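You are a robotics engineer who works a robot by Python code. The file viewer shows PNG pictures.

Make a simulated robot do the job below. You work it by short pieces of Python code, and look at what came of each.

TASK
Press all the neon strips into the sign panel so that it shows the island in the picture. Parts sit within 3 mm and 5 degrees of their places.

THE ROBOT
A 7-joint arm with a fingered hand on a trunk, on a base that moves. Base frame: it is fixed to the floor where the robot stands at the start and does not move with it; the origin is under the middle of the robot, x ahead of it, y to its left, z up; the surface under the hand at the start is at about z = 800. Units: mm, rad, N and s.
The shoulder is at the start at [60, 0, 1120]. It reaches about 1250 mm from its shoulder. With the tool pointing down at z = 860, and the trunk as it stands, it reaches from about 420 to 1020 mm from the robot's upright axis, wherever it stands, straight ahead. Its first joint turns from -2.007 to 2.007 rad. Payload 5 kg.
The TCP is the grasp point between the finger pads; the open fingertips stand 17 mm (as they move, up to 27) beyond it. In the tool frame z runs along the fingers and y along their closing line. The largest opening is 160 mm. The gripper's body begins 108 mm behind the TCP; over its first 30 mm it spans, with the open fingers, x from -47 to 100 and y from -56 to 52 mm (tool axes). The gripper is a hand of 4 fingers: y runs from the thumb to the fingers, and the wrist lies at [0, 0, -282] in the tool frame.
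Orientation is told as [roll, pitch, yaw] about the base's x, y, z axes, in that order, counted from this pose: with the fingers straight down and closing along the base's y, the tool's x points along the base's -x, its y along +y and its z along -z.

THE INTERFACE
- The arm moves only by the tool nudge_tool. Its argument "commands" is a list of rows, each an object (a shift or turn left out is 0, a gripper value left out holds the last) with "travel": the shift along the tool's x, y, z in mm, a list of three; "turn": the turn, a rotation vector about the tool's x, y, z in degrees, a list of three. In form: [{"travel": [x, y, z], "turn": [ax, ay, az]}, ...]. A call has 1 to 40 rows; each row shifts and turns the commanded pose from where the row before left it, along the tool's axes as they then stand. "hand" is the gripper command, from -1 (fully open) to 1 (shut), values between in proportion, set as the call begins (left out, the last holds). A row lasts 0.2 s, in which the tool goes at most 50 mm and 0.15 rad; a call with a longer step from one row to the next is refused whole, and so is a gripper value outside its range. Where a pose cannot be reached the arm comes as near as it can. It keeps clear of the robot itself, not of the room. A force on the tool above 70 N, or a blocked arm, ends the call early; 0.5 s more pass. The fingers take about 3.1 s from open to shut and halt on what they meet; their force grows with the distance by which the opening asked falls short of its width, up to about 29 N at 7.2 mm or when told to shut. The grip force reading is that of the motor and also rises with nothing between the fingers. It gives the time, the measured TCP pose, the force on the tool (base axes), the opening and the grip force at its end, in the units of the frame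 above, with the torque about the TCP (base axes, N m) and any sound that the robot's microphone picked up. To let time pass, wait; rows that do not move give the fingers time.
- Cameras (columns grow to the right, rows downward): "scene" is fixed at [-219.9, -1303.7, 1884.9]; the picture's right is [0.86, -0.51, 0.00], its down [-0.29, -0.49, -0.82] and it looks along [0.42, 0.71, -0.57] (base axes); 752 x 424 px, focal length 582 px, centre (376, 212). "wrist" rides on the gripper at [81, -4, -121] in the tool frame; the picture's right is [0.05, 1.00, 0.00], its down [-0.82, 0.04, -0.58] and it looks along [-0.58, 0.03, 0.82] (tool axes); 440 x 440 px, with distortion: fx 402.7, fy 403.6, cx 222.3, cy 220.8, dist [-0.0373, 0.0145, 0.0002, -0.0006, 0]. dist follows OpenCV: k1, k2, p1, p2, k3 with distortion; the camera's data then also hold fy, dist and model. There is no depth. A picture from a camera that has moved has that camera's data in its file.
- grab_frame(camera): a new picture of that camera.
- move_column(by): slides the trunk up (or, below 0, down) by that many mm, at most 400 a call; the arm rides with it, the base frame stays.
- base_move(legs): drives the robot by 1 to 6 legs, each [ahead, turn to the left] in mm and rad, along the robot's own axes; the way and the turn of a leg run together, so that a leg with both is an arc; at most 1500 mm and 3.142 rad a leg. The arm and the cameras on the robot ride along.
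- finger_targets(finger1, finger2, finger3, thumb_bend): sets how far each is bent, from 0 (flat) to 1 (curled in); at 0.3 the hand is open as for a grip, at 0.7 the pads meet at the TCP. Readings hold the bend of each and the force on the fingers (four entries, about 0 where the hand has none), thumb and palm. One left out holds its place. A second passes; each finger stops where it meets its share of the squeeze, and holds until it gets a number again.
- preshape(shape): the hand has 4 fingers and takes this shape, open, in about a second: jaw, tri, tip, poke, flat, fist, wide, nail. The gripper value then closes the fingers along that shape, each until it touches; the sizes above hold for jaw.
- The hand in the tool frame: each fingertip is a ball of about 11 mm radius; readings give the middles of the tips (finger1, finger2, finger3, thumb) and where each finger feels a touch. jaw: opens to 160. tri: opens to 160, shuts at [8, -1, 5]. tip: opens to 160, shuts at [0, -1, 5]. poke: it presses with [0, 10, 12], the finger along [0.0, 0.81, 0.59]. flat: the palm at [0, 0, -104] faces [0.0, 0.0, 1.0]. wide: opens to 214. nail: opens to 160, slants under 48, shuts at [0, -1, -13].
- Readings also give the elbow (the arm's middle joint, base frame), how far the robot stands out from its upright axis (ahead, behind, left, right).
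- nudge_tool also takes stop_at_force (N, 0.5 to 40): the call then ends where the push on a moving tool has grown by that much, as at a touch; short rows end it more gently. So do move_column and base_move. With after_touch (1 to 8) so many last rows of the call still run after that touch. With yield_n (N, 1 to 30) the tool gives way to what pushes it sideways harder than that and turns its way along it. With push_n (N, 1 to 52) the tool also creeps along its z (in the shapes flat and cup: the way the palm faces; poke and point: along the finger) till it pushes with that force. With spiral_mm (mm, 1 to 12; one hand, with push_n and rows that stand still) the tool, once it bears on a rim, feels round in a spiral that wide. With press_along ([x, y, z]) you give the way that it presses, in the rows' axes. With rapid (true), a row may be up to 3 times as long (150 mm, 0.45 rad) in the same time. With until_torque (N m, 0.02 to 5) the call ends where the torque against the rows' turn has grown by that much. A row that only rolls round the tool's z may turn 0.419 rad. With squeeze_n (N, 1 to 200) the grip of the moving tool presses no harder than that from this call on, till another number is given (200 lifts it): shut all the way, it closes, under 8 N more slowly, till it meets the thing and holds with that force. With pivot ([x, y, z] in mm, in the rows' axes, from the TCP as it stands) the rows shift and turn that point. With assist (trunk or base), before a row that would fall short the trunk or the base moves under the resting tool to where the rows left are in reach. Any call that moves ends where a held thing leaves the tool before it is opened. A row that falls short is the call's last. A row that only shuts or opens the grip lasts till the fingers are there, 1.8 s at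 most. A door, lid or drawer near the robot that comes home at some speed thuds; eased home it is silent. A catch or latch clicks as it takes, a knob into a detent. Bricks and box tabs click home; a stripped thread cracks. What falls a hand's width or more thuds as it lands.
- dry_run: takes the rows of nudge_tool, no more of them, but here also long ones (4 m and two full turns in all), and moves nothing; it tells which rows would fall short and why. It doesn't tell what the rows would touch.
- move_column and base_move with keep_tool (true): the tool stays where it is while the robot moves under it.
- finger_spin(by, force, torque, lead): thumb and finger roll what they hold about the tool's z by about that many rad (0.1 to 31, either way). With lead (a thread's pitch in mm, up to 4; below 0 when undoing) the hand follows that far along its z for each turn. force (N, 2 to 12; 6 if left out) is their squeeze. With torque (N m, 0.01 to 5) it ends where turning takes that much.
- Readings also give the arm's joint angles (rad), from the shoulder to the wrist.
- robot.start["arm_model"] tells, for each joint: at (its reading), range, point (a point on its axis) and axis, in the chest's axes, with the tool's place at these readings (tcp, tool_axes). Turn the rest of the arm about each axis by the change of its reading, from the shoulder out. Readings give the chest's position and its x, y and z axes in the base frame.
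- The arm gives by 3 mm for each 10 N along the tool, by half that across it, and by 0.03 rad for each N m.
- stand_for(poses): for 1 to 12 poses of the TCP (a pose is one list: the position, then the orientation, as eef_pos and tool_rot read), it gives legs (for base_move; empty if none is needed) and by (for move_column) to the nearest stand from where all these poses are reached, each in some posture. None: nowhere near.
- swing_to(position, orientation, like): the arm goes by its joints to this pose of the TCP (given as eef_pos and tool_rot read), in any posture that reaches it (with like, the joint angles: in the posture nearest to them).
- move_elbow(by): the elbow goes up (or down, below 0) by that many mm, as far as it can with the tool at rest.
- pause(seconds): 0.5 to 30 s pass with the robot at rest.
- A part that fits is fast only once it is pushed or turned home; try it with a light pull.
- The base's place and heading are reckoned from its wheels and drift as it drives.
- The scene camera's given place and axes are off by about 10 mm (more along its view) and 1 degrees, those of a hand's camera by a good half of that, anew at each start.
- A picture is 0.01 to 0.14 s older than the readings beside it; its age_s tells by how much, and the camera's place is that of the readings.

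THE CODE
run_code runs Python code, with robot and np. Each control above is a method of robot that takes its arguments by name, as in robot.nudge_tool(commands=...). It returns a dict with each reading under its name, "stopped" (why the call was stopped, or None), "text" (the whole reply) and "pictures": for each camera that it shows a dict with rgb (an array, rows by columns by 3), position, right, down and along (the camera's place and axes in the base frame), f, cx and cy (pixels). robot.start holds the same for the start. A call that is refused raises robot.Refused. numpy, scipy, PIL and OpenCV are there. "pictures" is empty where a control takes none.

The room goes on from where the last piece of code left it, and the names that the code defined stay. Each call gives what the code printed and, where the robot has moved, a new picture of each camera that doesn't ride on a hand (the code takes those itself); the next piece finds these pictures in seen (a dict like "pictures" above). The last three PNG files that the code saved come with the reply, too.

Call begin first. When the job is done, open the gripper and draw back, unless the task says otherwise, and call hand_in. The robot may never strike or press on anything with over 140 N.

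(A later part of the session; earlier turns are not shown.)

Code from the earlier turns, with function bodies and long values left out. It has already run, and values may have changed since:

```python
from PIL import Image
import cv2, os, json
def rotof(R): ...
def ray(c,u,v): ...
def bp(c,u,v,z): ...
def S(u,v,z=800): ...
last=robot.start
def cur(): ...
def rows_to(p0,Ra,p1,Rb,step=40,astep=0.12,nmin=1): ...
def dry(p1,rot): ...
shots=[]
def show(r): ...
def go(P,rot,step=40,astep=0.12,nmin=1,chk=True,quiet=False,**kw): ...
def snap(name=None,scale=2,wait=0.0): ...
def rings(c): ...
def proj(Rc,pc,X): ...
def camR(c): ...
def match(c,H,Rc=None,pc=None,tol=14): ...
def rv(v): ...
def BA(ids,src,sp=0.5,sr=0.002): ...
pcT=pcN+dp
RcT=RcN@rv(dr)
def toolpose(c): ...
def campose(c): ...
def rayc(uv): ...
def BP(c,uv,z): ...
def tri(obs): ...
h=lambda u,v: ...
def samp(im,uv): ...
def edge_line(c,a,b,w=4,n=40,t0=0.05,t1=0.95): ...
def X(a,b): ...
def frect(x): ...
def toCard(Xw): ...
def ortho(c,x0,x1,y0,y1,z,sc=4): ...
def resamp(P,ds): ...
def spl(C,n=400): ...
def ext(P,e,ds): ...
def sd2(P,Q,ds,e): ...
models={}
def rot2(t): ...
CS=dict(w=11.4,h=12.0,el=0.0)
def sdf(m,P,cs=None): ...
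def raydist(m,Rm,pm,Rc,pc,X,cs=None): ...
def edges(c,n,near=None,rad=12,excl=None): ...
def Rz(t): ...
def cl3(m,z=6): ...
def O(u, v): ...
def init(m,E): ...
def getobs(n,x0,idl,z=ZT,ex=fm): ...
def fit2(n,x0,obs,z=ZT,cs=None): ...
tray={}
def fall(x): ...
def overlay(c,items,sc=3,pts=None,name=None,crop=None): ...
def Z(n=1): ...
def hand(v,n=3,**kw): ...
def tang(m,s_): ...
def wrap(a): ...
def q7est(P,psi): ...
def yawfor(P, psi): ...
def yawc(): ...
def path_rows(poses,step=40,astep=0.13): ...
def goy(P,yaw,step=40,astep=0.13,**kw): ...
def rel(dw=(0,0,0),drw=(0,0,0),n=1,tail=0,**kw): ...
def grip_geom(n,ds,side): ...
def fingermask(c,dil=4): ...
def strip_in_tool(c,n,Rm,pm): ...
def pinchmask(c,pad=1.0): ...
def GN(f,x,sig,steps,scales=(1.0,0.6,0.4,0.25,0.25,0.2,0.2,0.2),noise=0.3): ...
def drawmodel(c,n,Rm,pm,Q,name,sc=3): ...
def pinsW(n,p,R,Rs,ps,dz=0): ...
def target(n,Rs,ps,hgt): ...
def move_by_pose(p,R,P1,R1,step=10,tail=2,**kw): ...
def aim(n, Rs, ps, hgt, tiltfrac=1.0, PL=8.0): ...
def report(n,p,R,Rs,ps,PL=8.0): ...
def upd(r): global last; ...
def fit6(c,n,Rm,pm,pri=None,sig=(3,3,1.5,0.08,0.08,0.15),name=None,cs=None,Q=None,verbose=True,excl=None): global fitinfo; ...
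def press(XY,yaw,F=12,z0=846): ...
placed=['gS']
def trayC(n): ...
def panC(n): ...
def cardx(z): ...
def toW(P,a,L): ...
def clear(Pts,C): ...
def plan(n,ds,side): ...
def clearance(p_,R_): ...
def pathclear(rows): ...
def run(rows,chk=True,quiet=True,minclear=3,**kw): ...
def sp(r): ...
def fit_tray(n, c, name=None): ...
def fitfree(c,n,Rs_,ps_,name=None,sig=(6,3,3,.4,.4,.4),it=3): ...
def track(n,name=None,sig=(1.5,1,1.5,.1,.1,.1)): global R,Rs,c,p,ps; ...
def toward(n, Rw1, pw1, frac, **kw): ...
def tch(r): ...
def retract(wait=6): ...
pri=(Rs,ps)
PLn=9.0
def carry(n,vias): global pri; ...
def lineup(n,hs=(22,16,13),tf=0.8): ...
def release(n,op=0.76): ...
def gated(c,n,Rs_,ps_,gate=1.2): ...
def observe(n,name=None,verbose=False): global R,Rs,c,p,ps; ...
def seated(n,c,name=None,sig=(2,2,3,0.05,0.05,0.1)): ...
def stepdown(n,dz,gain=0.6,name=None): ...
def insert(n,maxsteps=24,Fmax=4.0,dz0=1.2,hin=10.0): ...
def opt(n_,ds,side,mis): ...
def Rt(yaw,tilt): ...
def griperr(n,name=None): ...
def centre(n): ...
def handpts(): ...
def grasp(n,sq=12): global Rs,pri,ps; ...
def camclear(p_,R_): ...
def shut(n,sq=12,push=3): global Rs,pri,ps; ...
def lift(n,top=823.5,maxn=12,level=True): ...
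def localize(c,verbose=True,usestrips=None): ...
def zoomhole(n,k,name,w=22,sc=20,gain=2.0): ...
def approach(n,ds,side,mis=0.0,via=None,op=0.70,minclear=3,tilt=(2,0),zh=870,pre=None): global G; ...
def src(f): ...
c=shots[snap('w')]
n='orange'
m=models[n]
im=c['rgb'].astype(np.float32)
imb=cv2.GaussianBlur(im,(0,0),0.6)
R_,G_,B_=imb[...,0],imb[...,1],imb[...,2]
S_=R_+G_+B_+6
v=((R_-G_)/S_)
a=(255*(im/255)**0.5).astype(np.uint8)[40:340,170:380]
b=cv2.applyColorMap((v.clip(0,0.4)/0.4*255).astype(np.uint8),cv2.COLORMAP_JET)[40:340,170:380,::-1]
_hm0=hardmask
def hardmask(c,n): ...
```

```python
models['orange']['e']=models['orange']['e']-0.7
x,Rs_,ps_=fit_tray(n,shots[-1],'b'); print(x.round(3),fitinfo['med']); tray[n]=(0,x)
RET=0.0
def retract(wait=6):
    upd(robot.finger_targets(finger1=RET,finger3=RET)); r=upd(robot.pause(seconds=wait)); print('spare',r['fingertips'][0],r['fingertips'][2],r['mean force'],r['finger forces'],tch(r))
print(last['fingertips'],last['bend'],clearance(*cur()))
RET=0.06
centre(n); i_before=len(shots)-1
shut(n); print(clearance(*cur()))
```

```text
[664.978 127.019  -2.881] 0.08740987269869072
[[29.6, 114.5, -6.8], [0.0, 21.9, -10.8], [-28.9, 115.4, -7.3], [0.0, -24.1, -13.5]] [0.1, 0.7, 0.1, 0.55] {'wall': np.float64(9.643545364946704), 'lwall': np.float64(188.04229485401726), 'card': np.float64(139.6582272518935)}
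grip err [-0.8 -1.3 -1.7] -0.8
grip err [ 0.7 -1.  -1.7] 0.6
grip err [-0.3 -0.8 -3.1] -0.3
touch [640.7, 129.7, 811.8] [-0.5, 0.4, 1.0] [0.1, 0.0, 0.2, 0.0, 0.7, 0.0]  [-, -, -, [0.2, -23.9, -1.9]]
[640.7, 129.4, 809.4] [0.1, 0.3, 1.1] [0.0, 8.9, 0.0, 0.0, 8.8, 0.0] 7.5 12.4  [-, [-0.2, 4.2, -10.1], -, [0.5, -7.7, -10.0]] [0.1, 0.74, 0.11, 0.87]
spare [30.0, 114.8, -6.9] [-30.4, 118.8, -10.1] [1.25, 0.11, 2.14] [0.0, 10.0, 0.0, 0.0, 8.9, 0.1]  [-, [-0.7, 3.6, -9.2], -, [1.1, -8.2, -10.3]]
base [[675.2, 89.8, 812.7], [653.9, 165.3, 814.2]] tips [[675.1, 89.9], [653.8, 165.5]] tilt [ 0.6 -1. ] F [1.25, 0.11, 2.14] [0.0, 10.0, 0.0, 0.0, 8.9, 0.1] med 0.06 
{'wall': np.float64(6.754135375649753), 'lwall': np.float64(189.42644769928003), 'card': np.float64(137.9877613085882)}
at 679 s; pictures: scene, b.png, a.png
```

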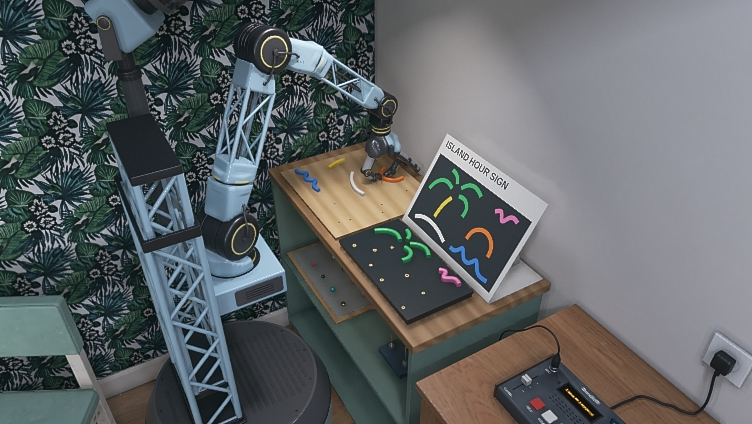

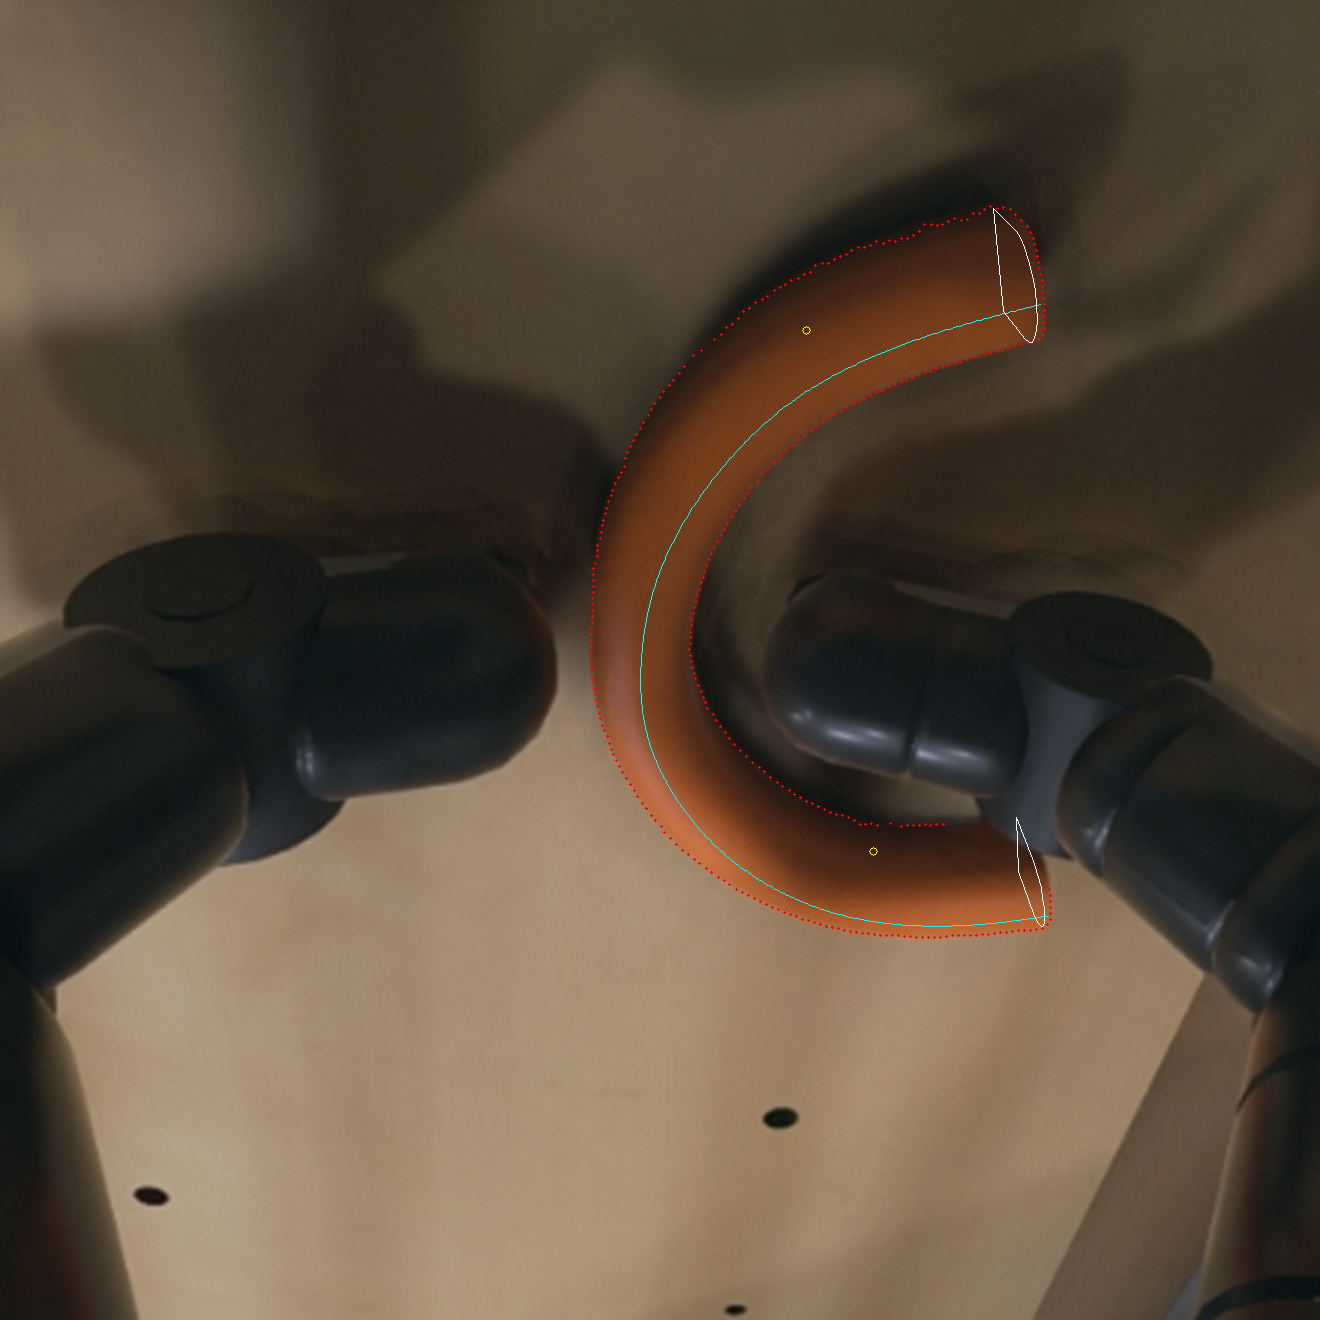

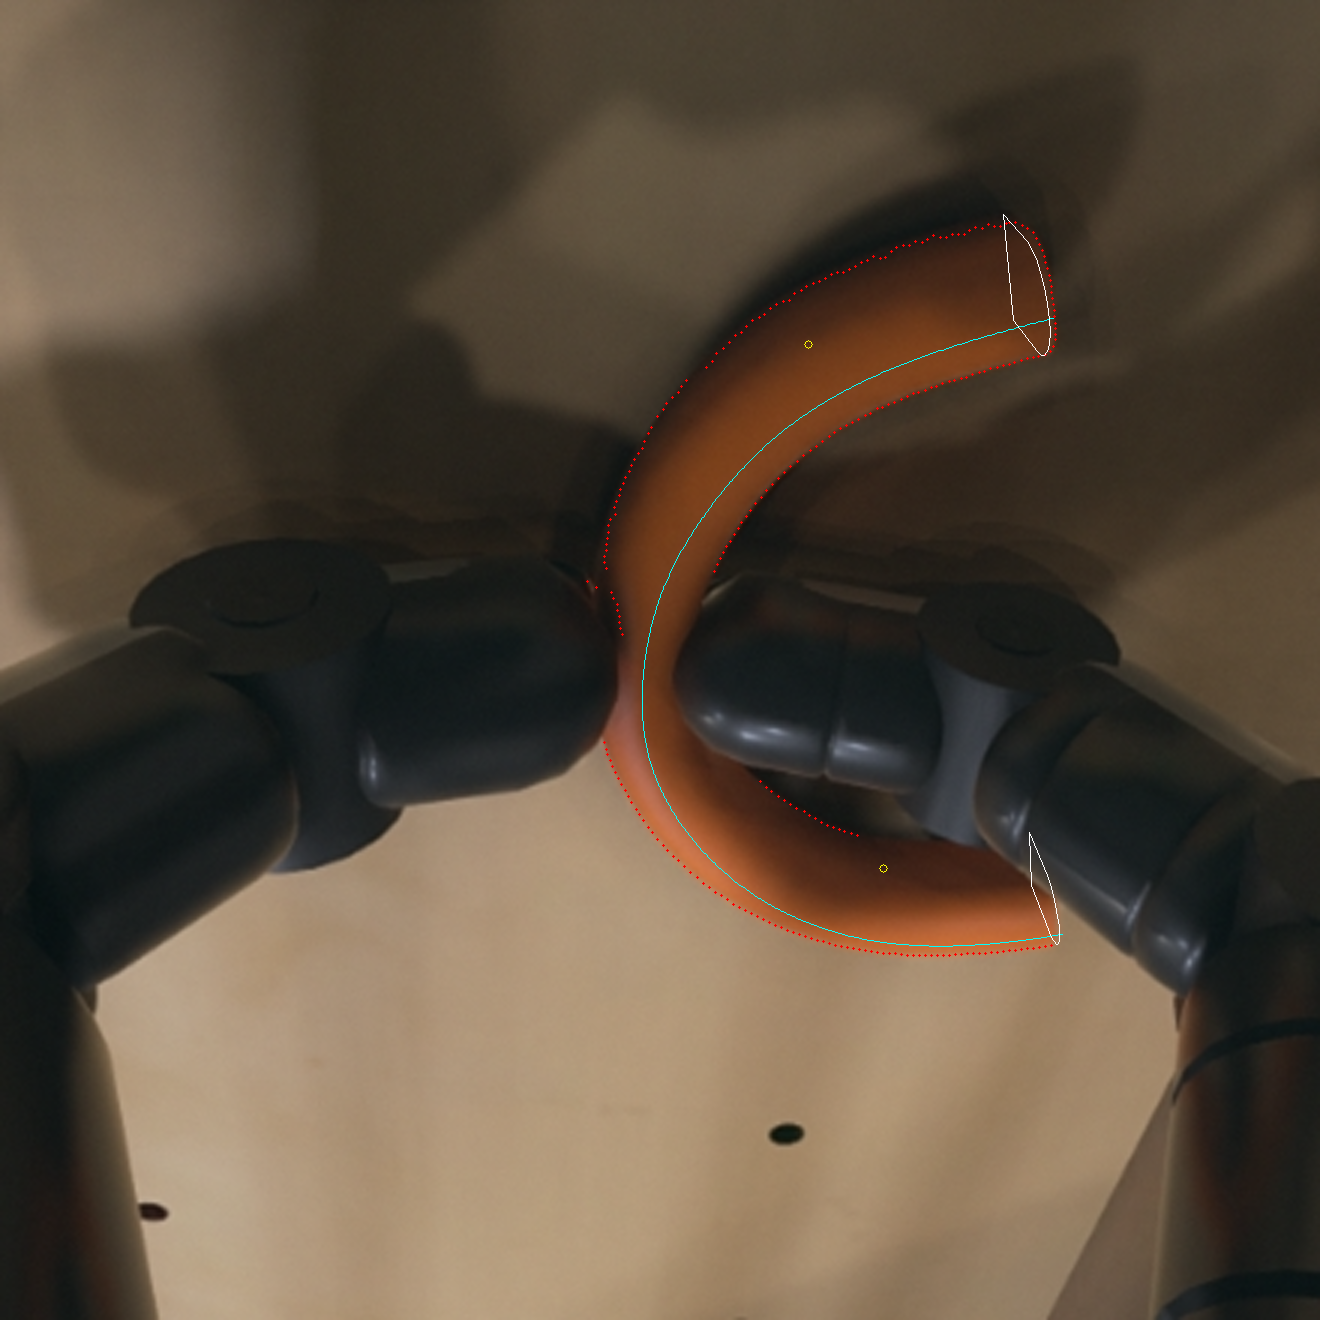

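```python
ok=lift(n); print(ok,clearance(*cur()))
```

```text
base [[676.0, 88.8, 812.8], [655.3, 164.5, 815.1]] tips [[675.9, 89.0], [655.3, 164.7]] tilt [ 0.6 -1.6] F [-0.06, 0.29, 0.08] [0.1, 8.5, 0.0, 0.1, 8.8, 0.0] med 0.05 
base [[675.4, 88.2, 813.6], [655.2, 164.0, 816.1]] tips [[675.3, 88.4], [655.1, 164.2]] tilt [ 0.9 -1.6] F [0.44, 0.75, -0.52] [0.0, 8.4, 0.0, 0.0, 8.6, 0.1] med 0.06 
base [[675.9, 90.3, 814.4], [654.6, 165.7, 818.1]] tips [[675.7, 90.6], [654.5, 166.1]] tilt [ 0.8 -2.6] F [1.56, -0.48, -0.49] [0.1, 9.0, 0.0, 0.0, 7.8, 0.1] med 0.05 
base [[675.3, 89.1, 817.3], [654.6, 164.8, 820.0]] tips [[675.3, 89.4], [654.5, 165.1]] tilt [ 0.4 -2. ] F [0.08, -0.09, -0.49] [0.1, 8.5, 0.1, 0.1, 8.2, 0.0] med 0.05 
base [[675.1, 89.1, 818.7], [655.1, 165.0, 820.3]] tips [[675.0, 89.2], [655.1, 165.1]] tilt [ 0.3 -1.1] F [0.15, -0.03, -0.4] [0.0, 8.7, 0.1, 0.1, 8.4, 0.0] med 0.05 
base [[675.5, 89.2, 821.2], [655.5, 165.1, 822.8]] tips [[675.4, 89.4], [655.5, 165.3]] tilt [ 0.3 -1.1] F [-0.15, -0.02, -0.25] [0.0, 8.7, 0.0, 0.0, 8.5, 0.0] med 0.05 
base [[676.2, 89.8, 822.9], [656.0, 165.6, 824.7]] tips [[676.2, 89.9], [656.0, 165.8]] tilt [ 0.2 -1.3] F [-0.07, -0.33, -0.46] [0.1, 8.6, 0.1, 0.0, 8.5, 0.1] med 0.05 
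base [[675.7, 90.5, 827.8], [653.2, 165.7, 832.0]] tips [[675.6, 91.0], [653.2, 166.1]] tilt [ 0.2 -3.2] F [0.02, -0.16, -0.23] [0.1, 8.6, 0.0, 0.0, 8.6, 0.1] med 0.1 
True {'wall': np.float64(6.6662183102884), 'lwall': np.float64(187.1370594255111), 'card': np.float64(142.93351771076496)}
at 689 s; pictures: scene, a.png
```

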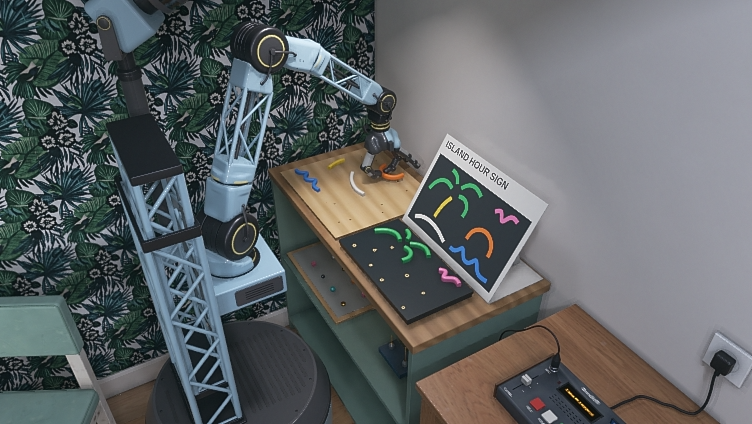

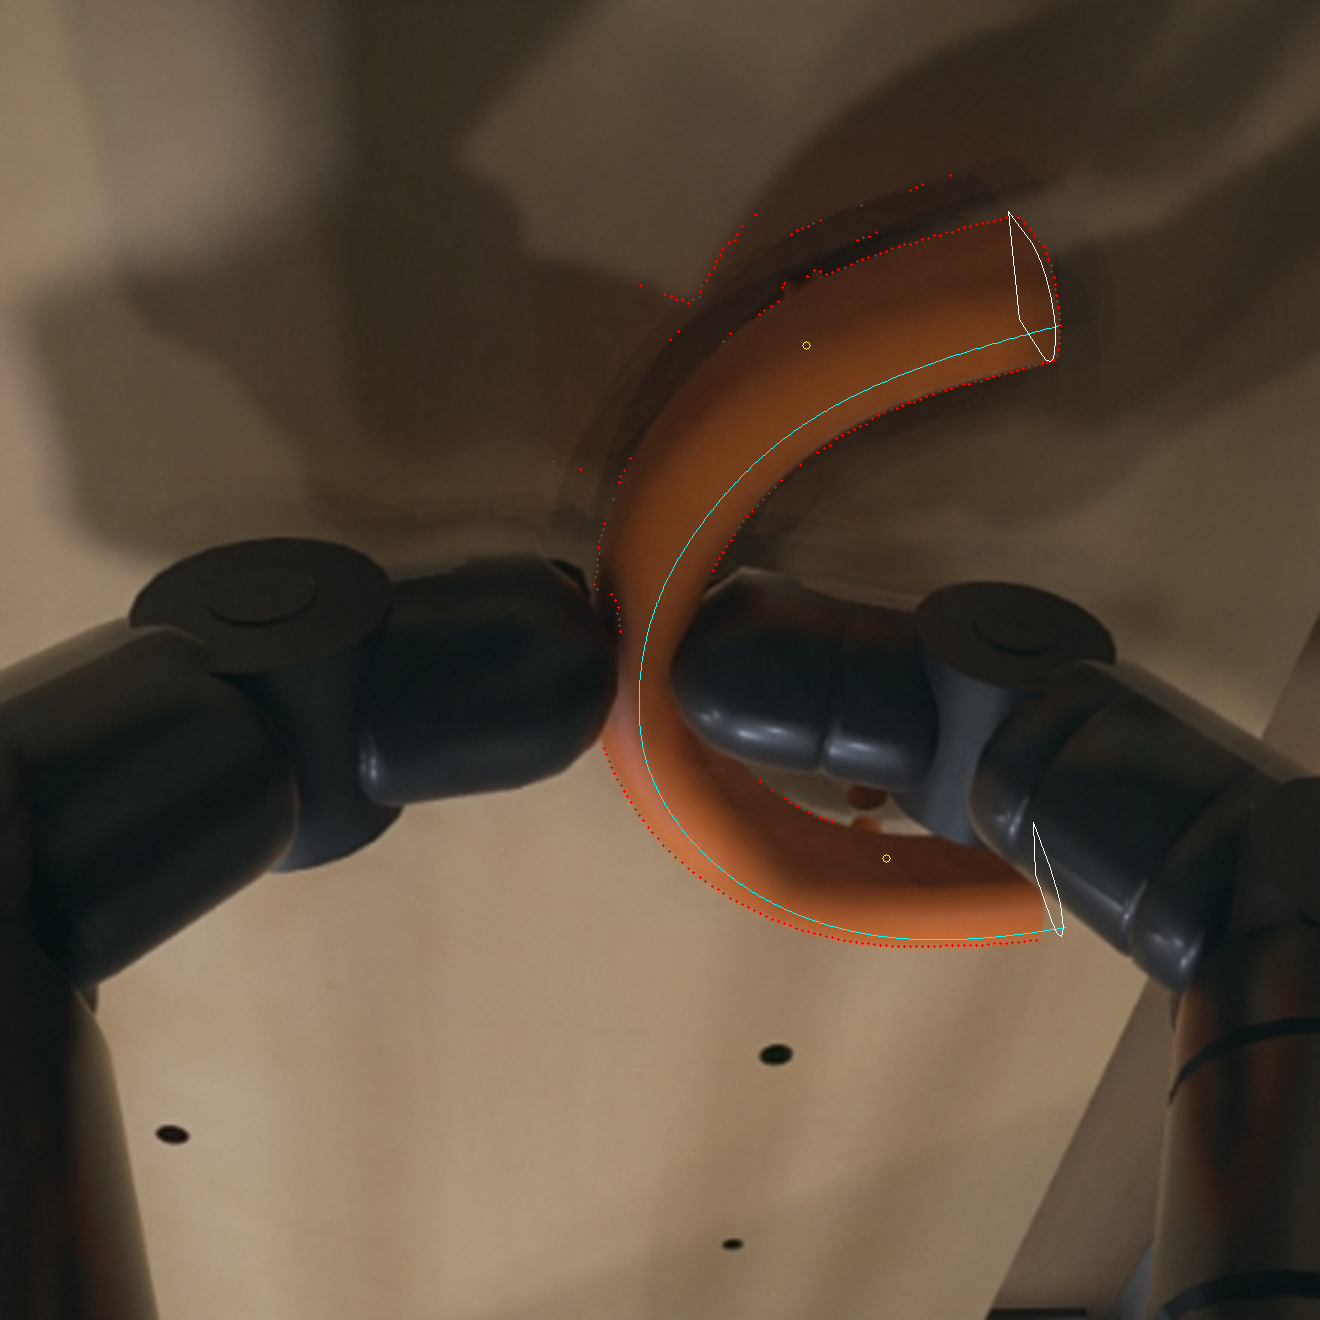

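```python
i_lift=len(shots)-1
rel((0,0,15),n=3,tail=2); i_h=snap('b'); rel((-10,0,45),n=4); r=rel((-60,0,15),n=4,tail=2); RET=0.0; retract(); show(last)
Rs,ps=pri
c=shots[snap('w')]; p,R=toolpose(c)
```

```text
spare [30.0, 121.1, -11.3] [-30.2, 125.9, -16.4] [0.03, 0.03, -0.27] [0.1, 8.6, 0.1, 0.0, 8.6, 0.0]  [-, [-0.1, 3.8, -9.0], -, [0.9, -8.2, -9.4]]
t 699.9 pos [570.7, 130.5, 899.0] rot [0.047, -0.017, -1.545] F [-0.2, -0.1, 0.5] T [0.02, 0.02, -0.04] gap 126.0 ff 9.0 stop None
at 700 s; pictures: scene, b.png, w.png
```

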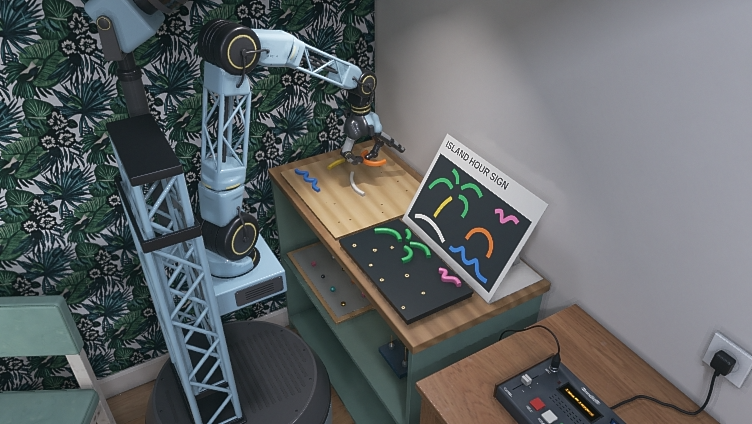

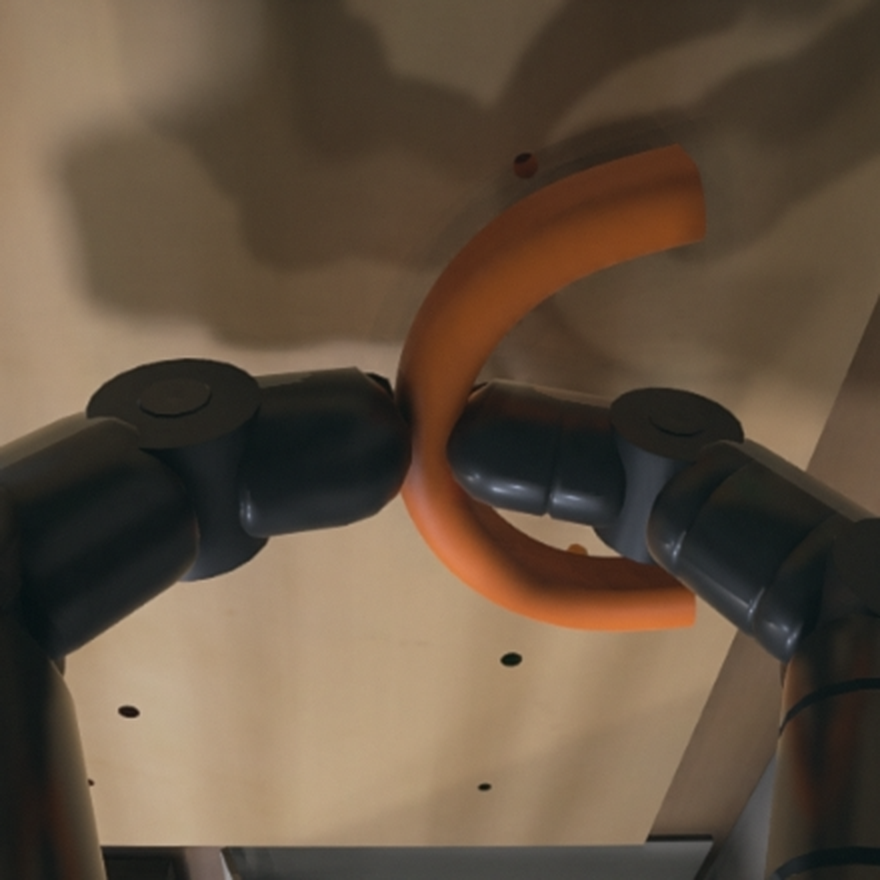

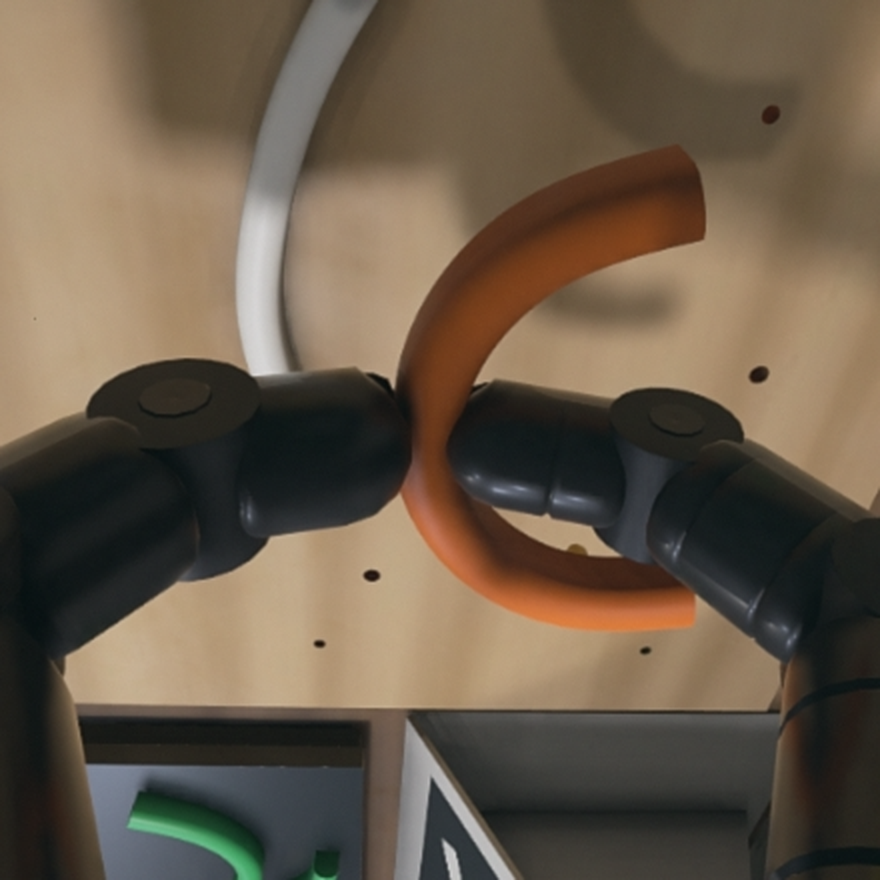

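```python
_pm0=pinchmask
def pinchmask(c,pad=1.0):
    m=_pm0(c,pad)
    if n=='orange' and 'orange' not in placed: m[298:,330:]=False
    return m
Rs,ps=fitfree(c,n,Rs,ps,'a',sig=(3,2,2,.1,.1,.15))
def pegzoom(c,n,Rs,ps,k,name,w=24,sc=20,gain=1.3):
    P0=np.r_[models[n]['pins'][k],-6]@Rs.T+ps; u=proj(RcT,pcT,P0)[0]; x0,y0=int(u[0])-w,int(u[1])-w
    im=cv2.resize((c['rgb'][y0:y0+2*w,x0:x0+2*w].astype(float)*gain).clip(0,255).astype(np.uint8),None,fx=sc,fy=sc,interpolation=cv2.INTER_CUBIC)
    a=np.linspace(0,2*np.pi,40); ci=np.c_[np.cos(a),np.sin(a),0*a]
    for dz in (-PLn,-5): cv2.polylines(im,[((proj(RcT,pcT,(np.r_[models[n]['pins'][k],dz]+ci*(2.3 if k==0 else 1.5))@Rs.T+ps)-[x0,y0]+.5)*sc).astype(np.int32)],True,(0,255,255),1)
    Image.fromarray(im).save(name+'.png')
pegzoom(c,n,Rs,ps,0,'b'); print(PLn,pinsW(n,p,R,Rs,ps),np.degrees((R@Rs[:,2])[:2]))
```

```text
orange N 286 med 0.05 bias 0.21 d [ 0.07 -0.31  0.89] [0.6 1.2 1. ] sd [0.13 0.05 0.28] [0.2 0.2 0.1] up [-0.025  0.05  -0.998] pins [[-42.9, 31.7, 1.8], [33.7, 14.8, -1.0]]
9.0 [[603.5555431   89.11351727 899.24527343]
 [584.59921535 165.30079526 899.92460464]] [ 0.24770436 -0.44923099]
at 700 s; pictures: a.png, b.png
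```

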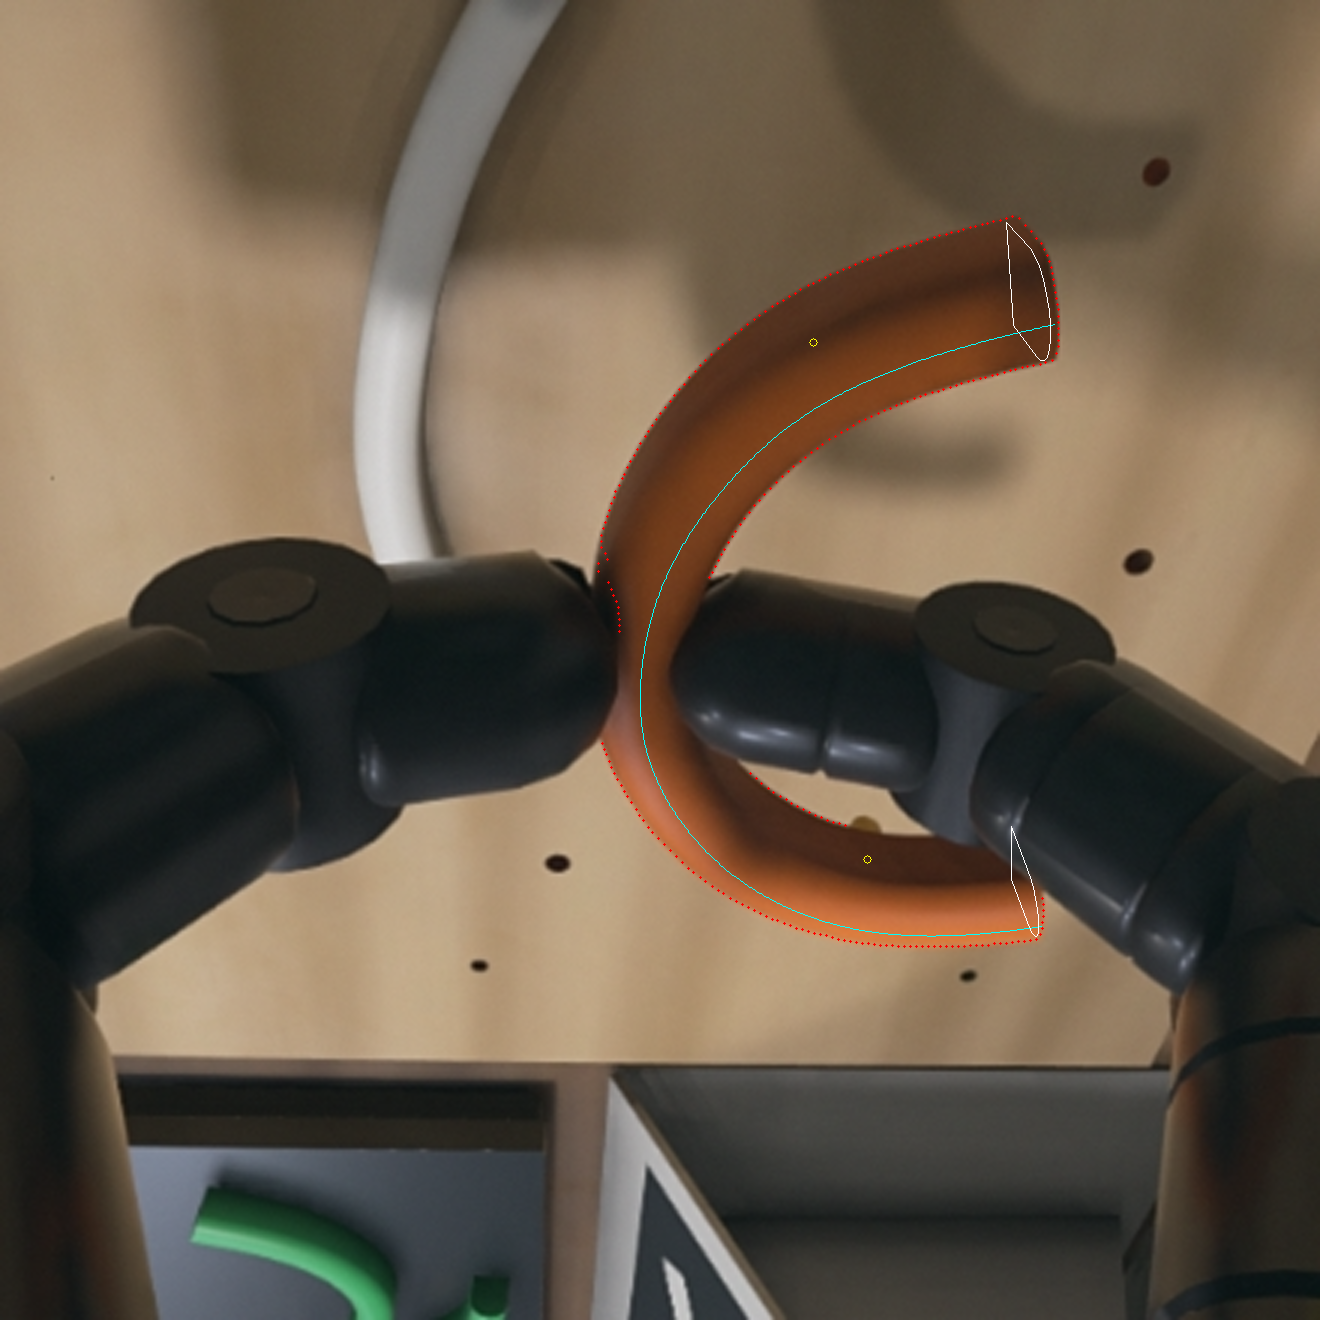

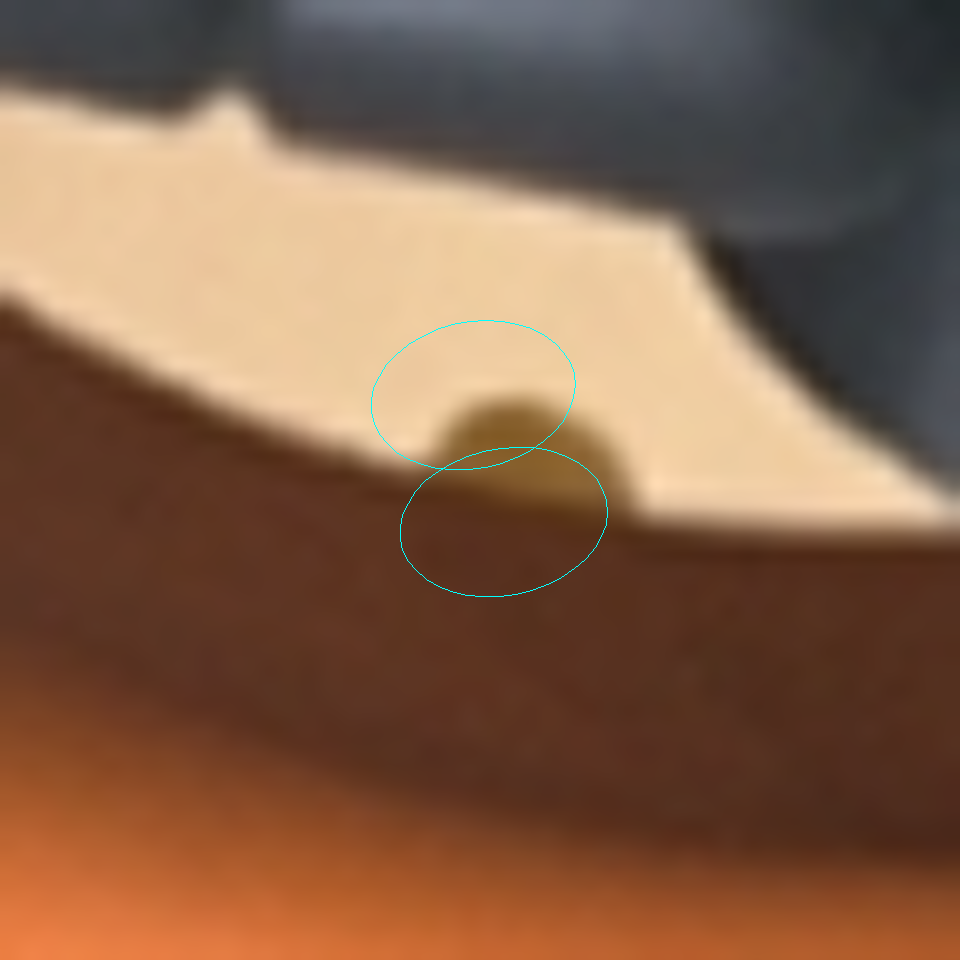

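```python
def darkspot(c,u,w=9):
    x0,y0=int(round(u[0]))-w,int(round(u[1]))-w; g=c['rgb'][max(y0,0):y0+2*w+1,max(x0,0):x0+2*w+1,1].astype(float)
    bg=np.median(np.r_[g[0],g[-1],g[:,0],g[:,-1]]); lo=np.percentile(g,3); a=((bg*0.85-g)/(bg*0.85-(lo+0.25*(bg-lo)))).clip(0,1)
    yy,xx=np.mgrid[:g.shape[0],:g.shape[1]]
    return np.array([(a*xx).sum()/a.sum()+max(x0,0),(a*yy).sum()/a.sum()+max(y0,0)]),a.sum()
def onplane(c,uv,z=812.3):
    p_,R_=toolpose(c); Rc,pc=R_@RcT,p_+R_@pcT; d=rayc(np.atleast_2d(uv))@Rc.T
    return (pc+d*((z-pc[2])/d[:,2:3]))[:,:2]
cA=shots[280]; cB=c
uA=[darkspot(cA,np.array(u)/3)[0] for u in [(780,1118),(150,1196),(735,1308)]]
uB=[darkspot(cB,np.array(u)/3,7)[0] for u in [(557,863),(480,965),(968,975),(1138,561),(1156,171)]]
print(onplane(cA,uA).round(2)); print(onplane(cB,uB).round(2))
x,Rs_,ps_=fit_tray(n,cA); print(x, x[:2]+models[n]['pins']@rot2(x[2]).T)
cC=shots[i_h]; uC=[darkspot(cC,np.array(u)/2,8)[0] for u in [(511,659),(128,711),(484,787),(525,165)]]; print(onplane(cC,uC).round(2))
cD=shots[i_lift]; uD=[darkspot(cD,np.array(u)/3,8)[0] for u in [(776,1054),(172,1134),(732,1244)]]+[np.array([867,795])/3-0.33]; print(onplane(cD,uD).round(2))
```

```text
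[[669.48  25.41]
 [557.23  -1.84]
 [668.55 -41.72]]
[[558.01  -1.91]
 [538.32 -40.18]
 [669.27 -41.75]
 [676.16  89.15]
 [655.99 165.39]]
[664.97583816 127.03161692  -2.88111024] [[675.05660939  89.09147529]
 [654.89506694 164.97175855]]
[[669.39  25.72]
 [557.33  -1.45]
 [668.45 -41.04]
 [655.1  165.65]]
[[670.2   24.31]
 [557.74  -2.95]
 [669.25 -42.68]
 [676.09  88.34]]
at 700 s; pictures: none, as the robot has not moved
```

```python
pins0={k:models[k]['pins'].copy() for k in models}
models[n]['pins']=pins0[n]+np.array([(Rs.T@[0.15,0.55,0])[:2],(Rs.T@[0.15,0.3,0])[:2]])
OFF=np.zeros(3)
P1,R1=aim(n,Rs,ps,40,0.0,PLn); print(P1,np.arctan2(-R1[0,1],R1[1,1]),G['yp'],clearance(P1,R1),clearance(P1-[0,0,40],R1),q7est(P1,G['yp']), yawc())
plan('orange',9,1)
```

```text
[ 460.86654479 -384.72676638  865.8539512 ] 1.3500677091437525 -4.93764500644922 {'wall': np.float64(239.70806194772263), 'lwall': np.float64(719.8691135635804), 'card': np.float64(92.58340731383794)} {'wall': np.float64(239.70806194772263), 'lwall': np.float64(719.8691135635804), 'card': np.float64(72.70004731383801)} 2.6019923258306785 -1.5442004498327049
orange ds+9 s1 pick q7 0.18 place q7 2.61 | tray: WALL3 | panel:blue-7 pinch:
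at 700 s; pictures: none, as the robot has not moved
```

```python
carry(n,[((490,50,902),-1.9),((470,-60,902),-4.2),((450,-250,902),-4.9)])
```

```text
t 711.1 pos [459.5, -383.9, 865.8] rot [-0.001, 0.002, 1.352] F [-0.8, 1.1, -0.6] T [-0.02, -0.02, 0.02] gap 126.0 ff 8.1 stop None
  clear {'wall': 239.7, 'lwall': 718.9, 'card': 92.6} q7 2.419
loc [5, 7, 4, 3] [] rms 0.11 d [0.46 0.36 0.48] [0.7 0.5 1.3] b 0.0 p [ 460.43 -384.26  865.93]
orange N 276 med 0.07 bias 0.25 d [ 0.13 -0.11 -0.22] [0.1 0.3 0.1] sd [0.13 0.06 0.23] [0.2 0.2 0.1] up [-0.03   0.051 -0.998] pins [[-42.6, 32.1, 1.9], [34.0, 15.1, -1.3]]
z 865.9 err [[-0.5, 0.2], [-0.3, 0.2]] h [38.6 41.9] tilt [-2.4  2.4] inh [ 1.9 -1.3] F [-0.13, -0.16, -0.29] ff [0.1, 8.5, 0.1, 0.0, 8.5] rings 4 N 276 med 0.07 b 0.25
at 712 s; pictures: scene, a.png
```

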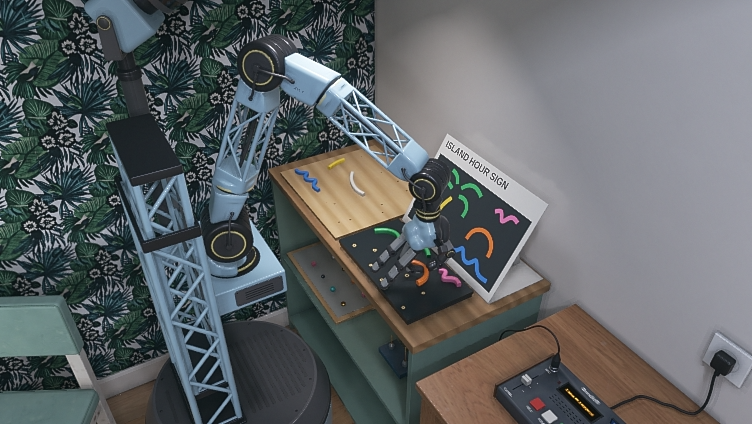

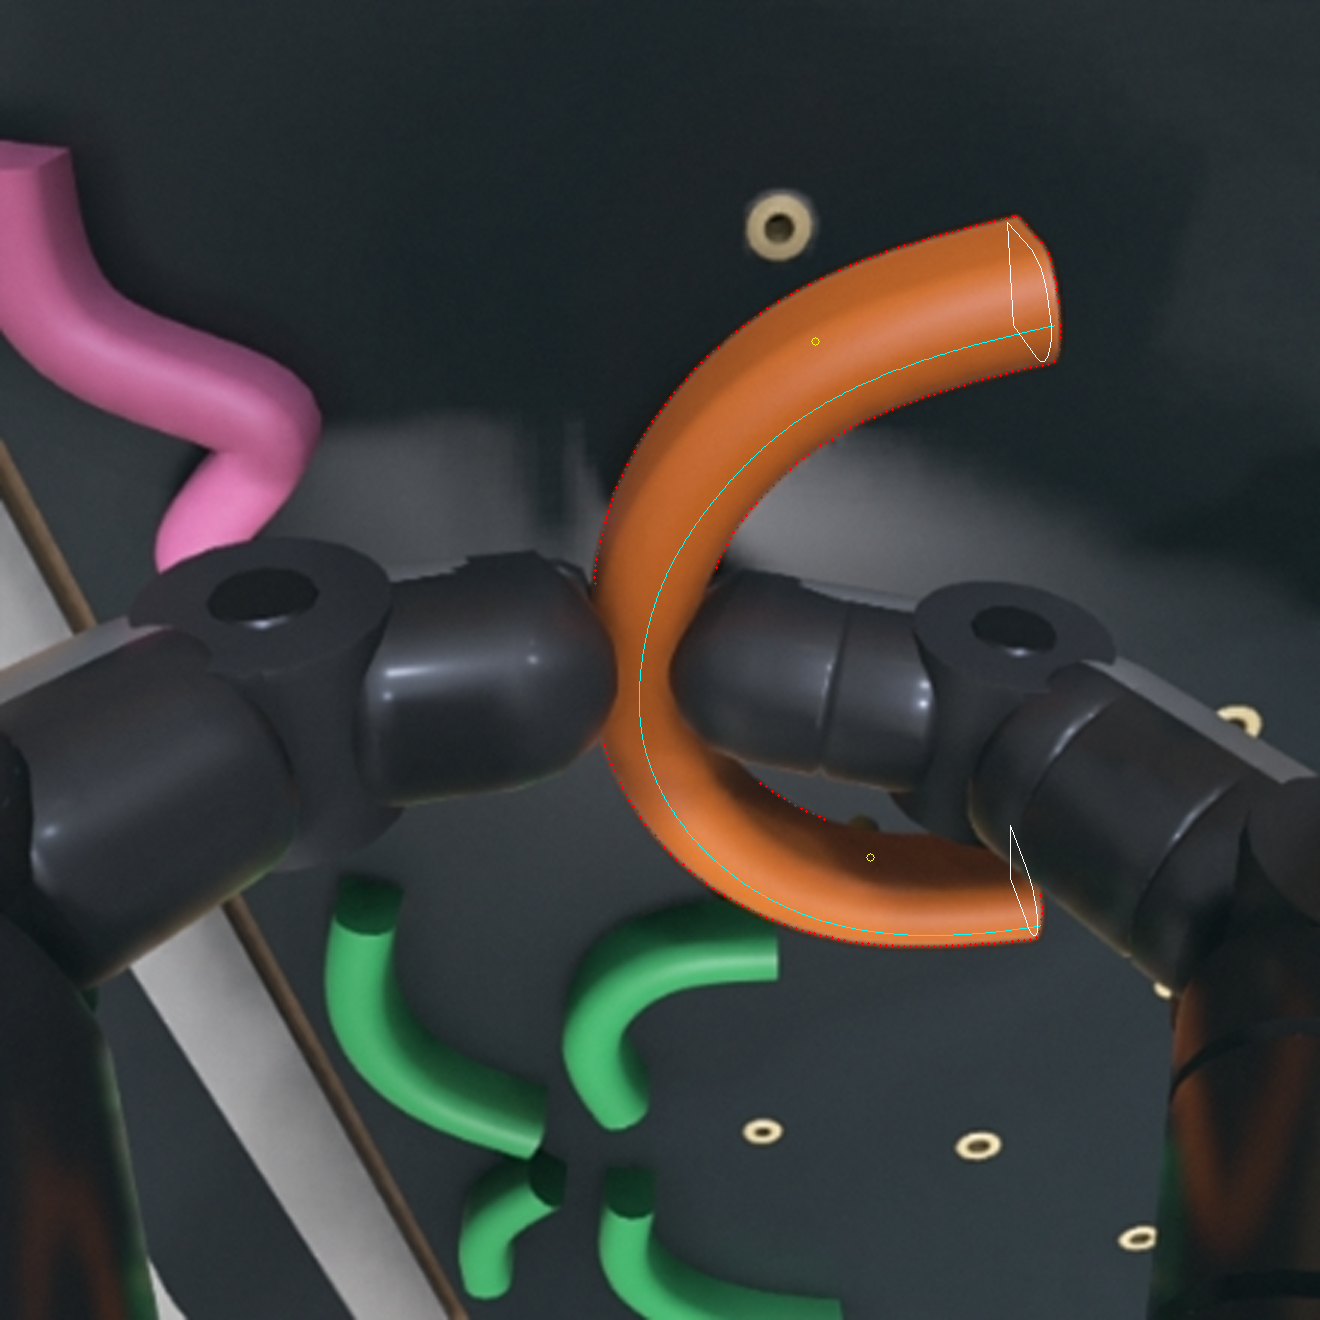

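```python
lineup(n,tf=0.9); zoomhole(n,0,'b',gain=1.5)
```

```text
z 845.6 err [[-0.0, -0.5], [-0.3, -0.5]] h [21.2 21.6] tilt [-0.4  0.3] inh [ 1.7 -1.8] F [-0.02, 0.33, -0.17] ff [0.0, 8.4, 0.1, 0.0, 8.6] rings 2 N 279 med 0.07 b 0.24 
z 840.0 err [[-0.6, 0.3], [-0.8, 0.2]] h [15.5 16. ] tilt [-0.5  0.3] inh [ 1.8 -1.8] F [0.26, -0.02, -0.52] ff [0.0, 8.3, 0.0, 0.1, 8.6] rings 2 N 279 med 0.05 b 0.25 
z 836.8 err [[0.3, 0.4], [0.6, 0.4]] h [12.5 12.8] tilt [-0.3  0.2] inh [ 1.8 -1.8] F [0.02, -0.13, -0.66] ff [0.1, 8.5, 0.1, 0.1, 8.6] rings 2 N 277 med 0.06 b 0.25
at 716 s; pictures: scene, a.png, b.png
```

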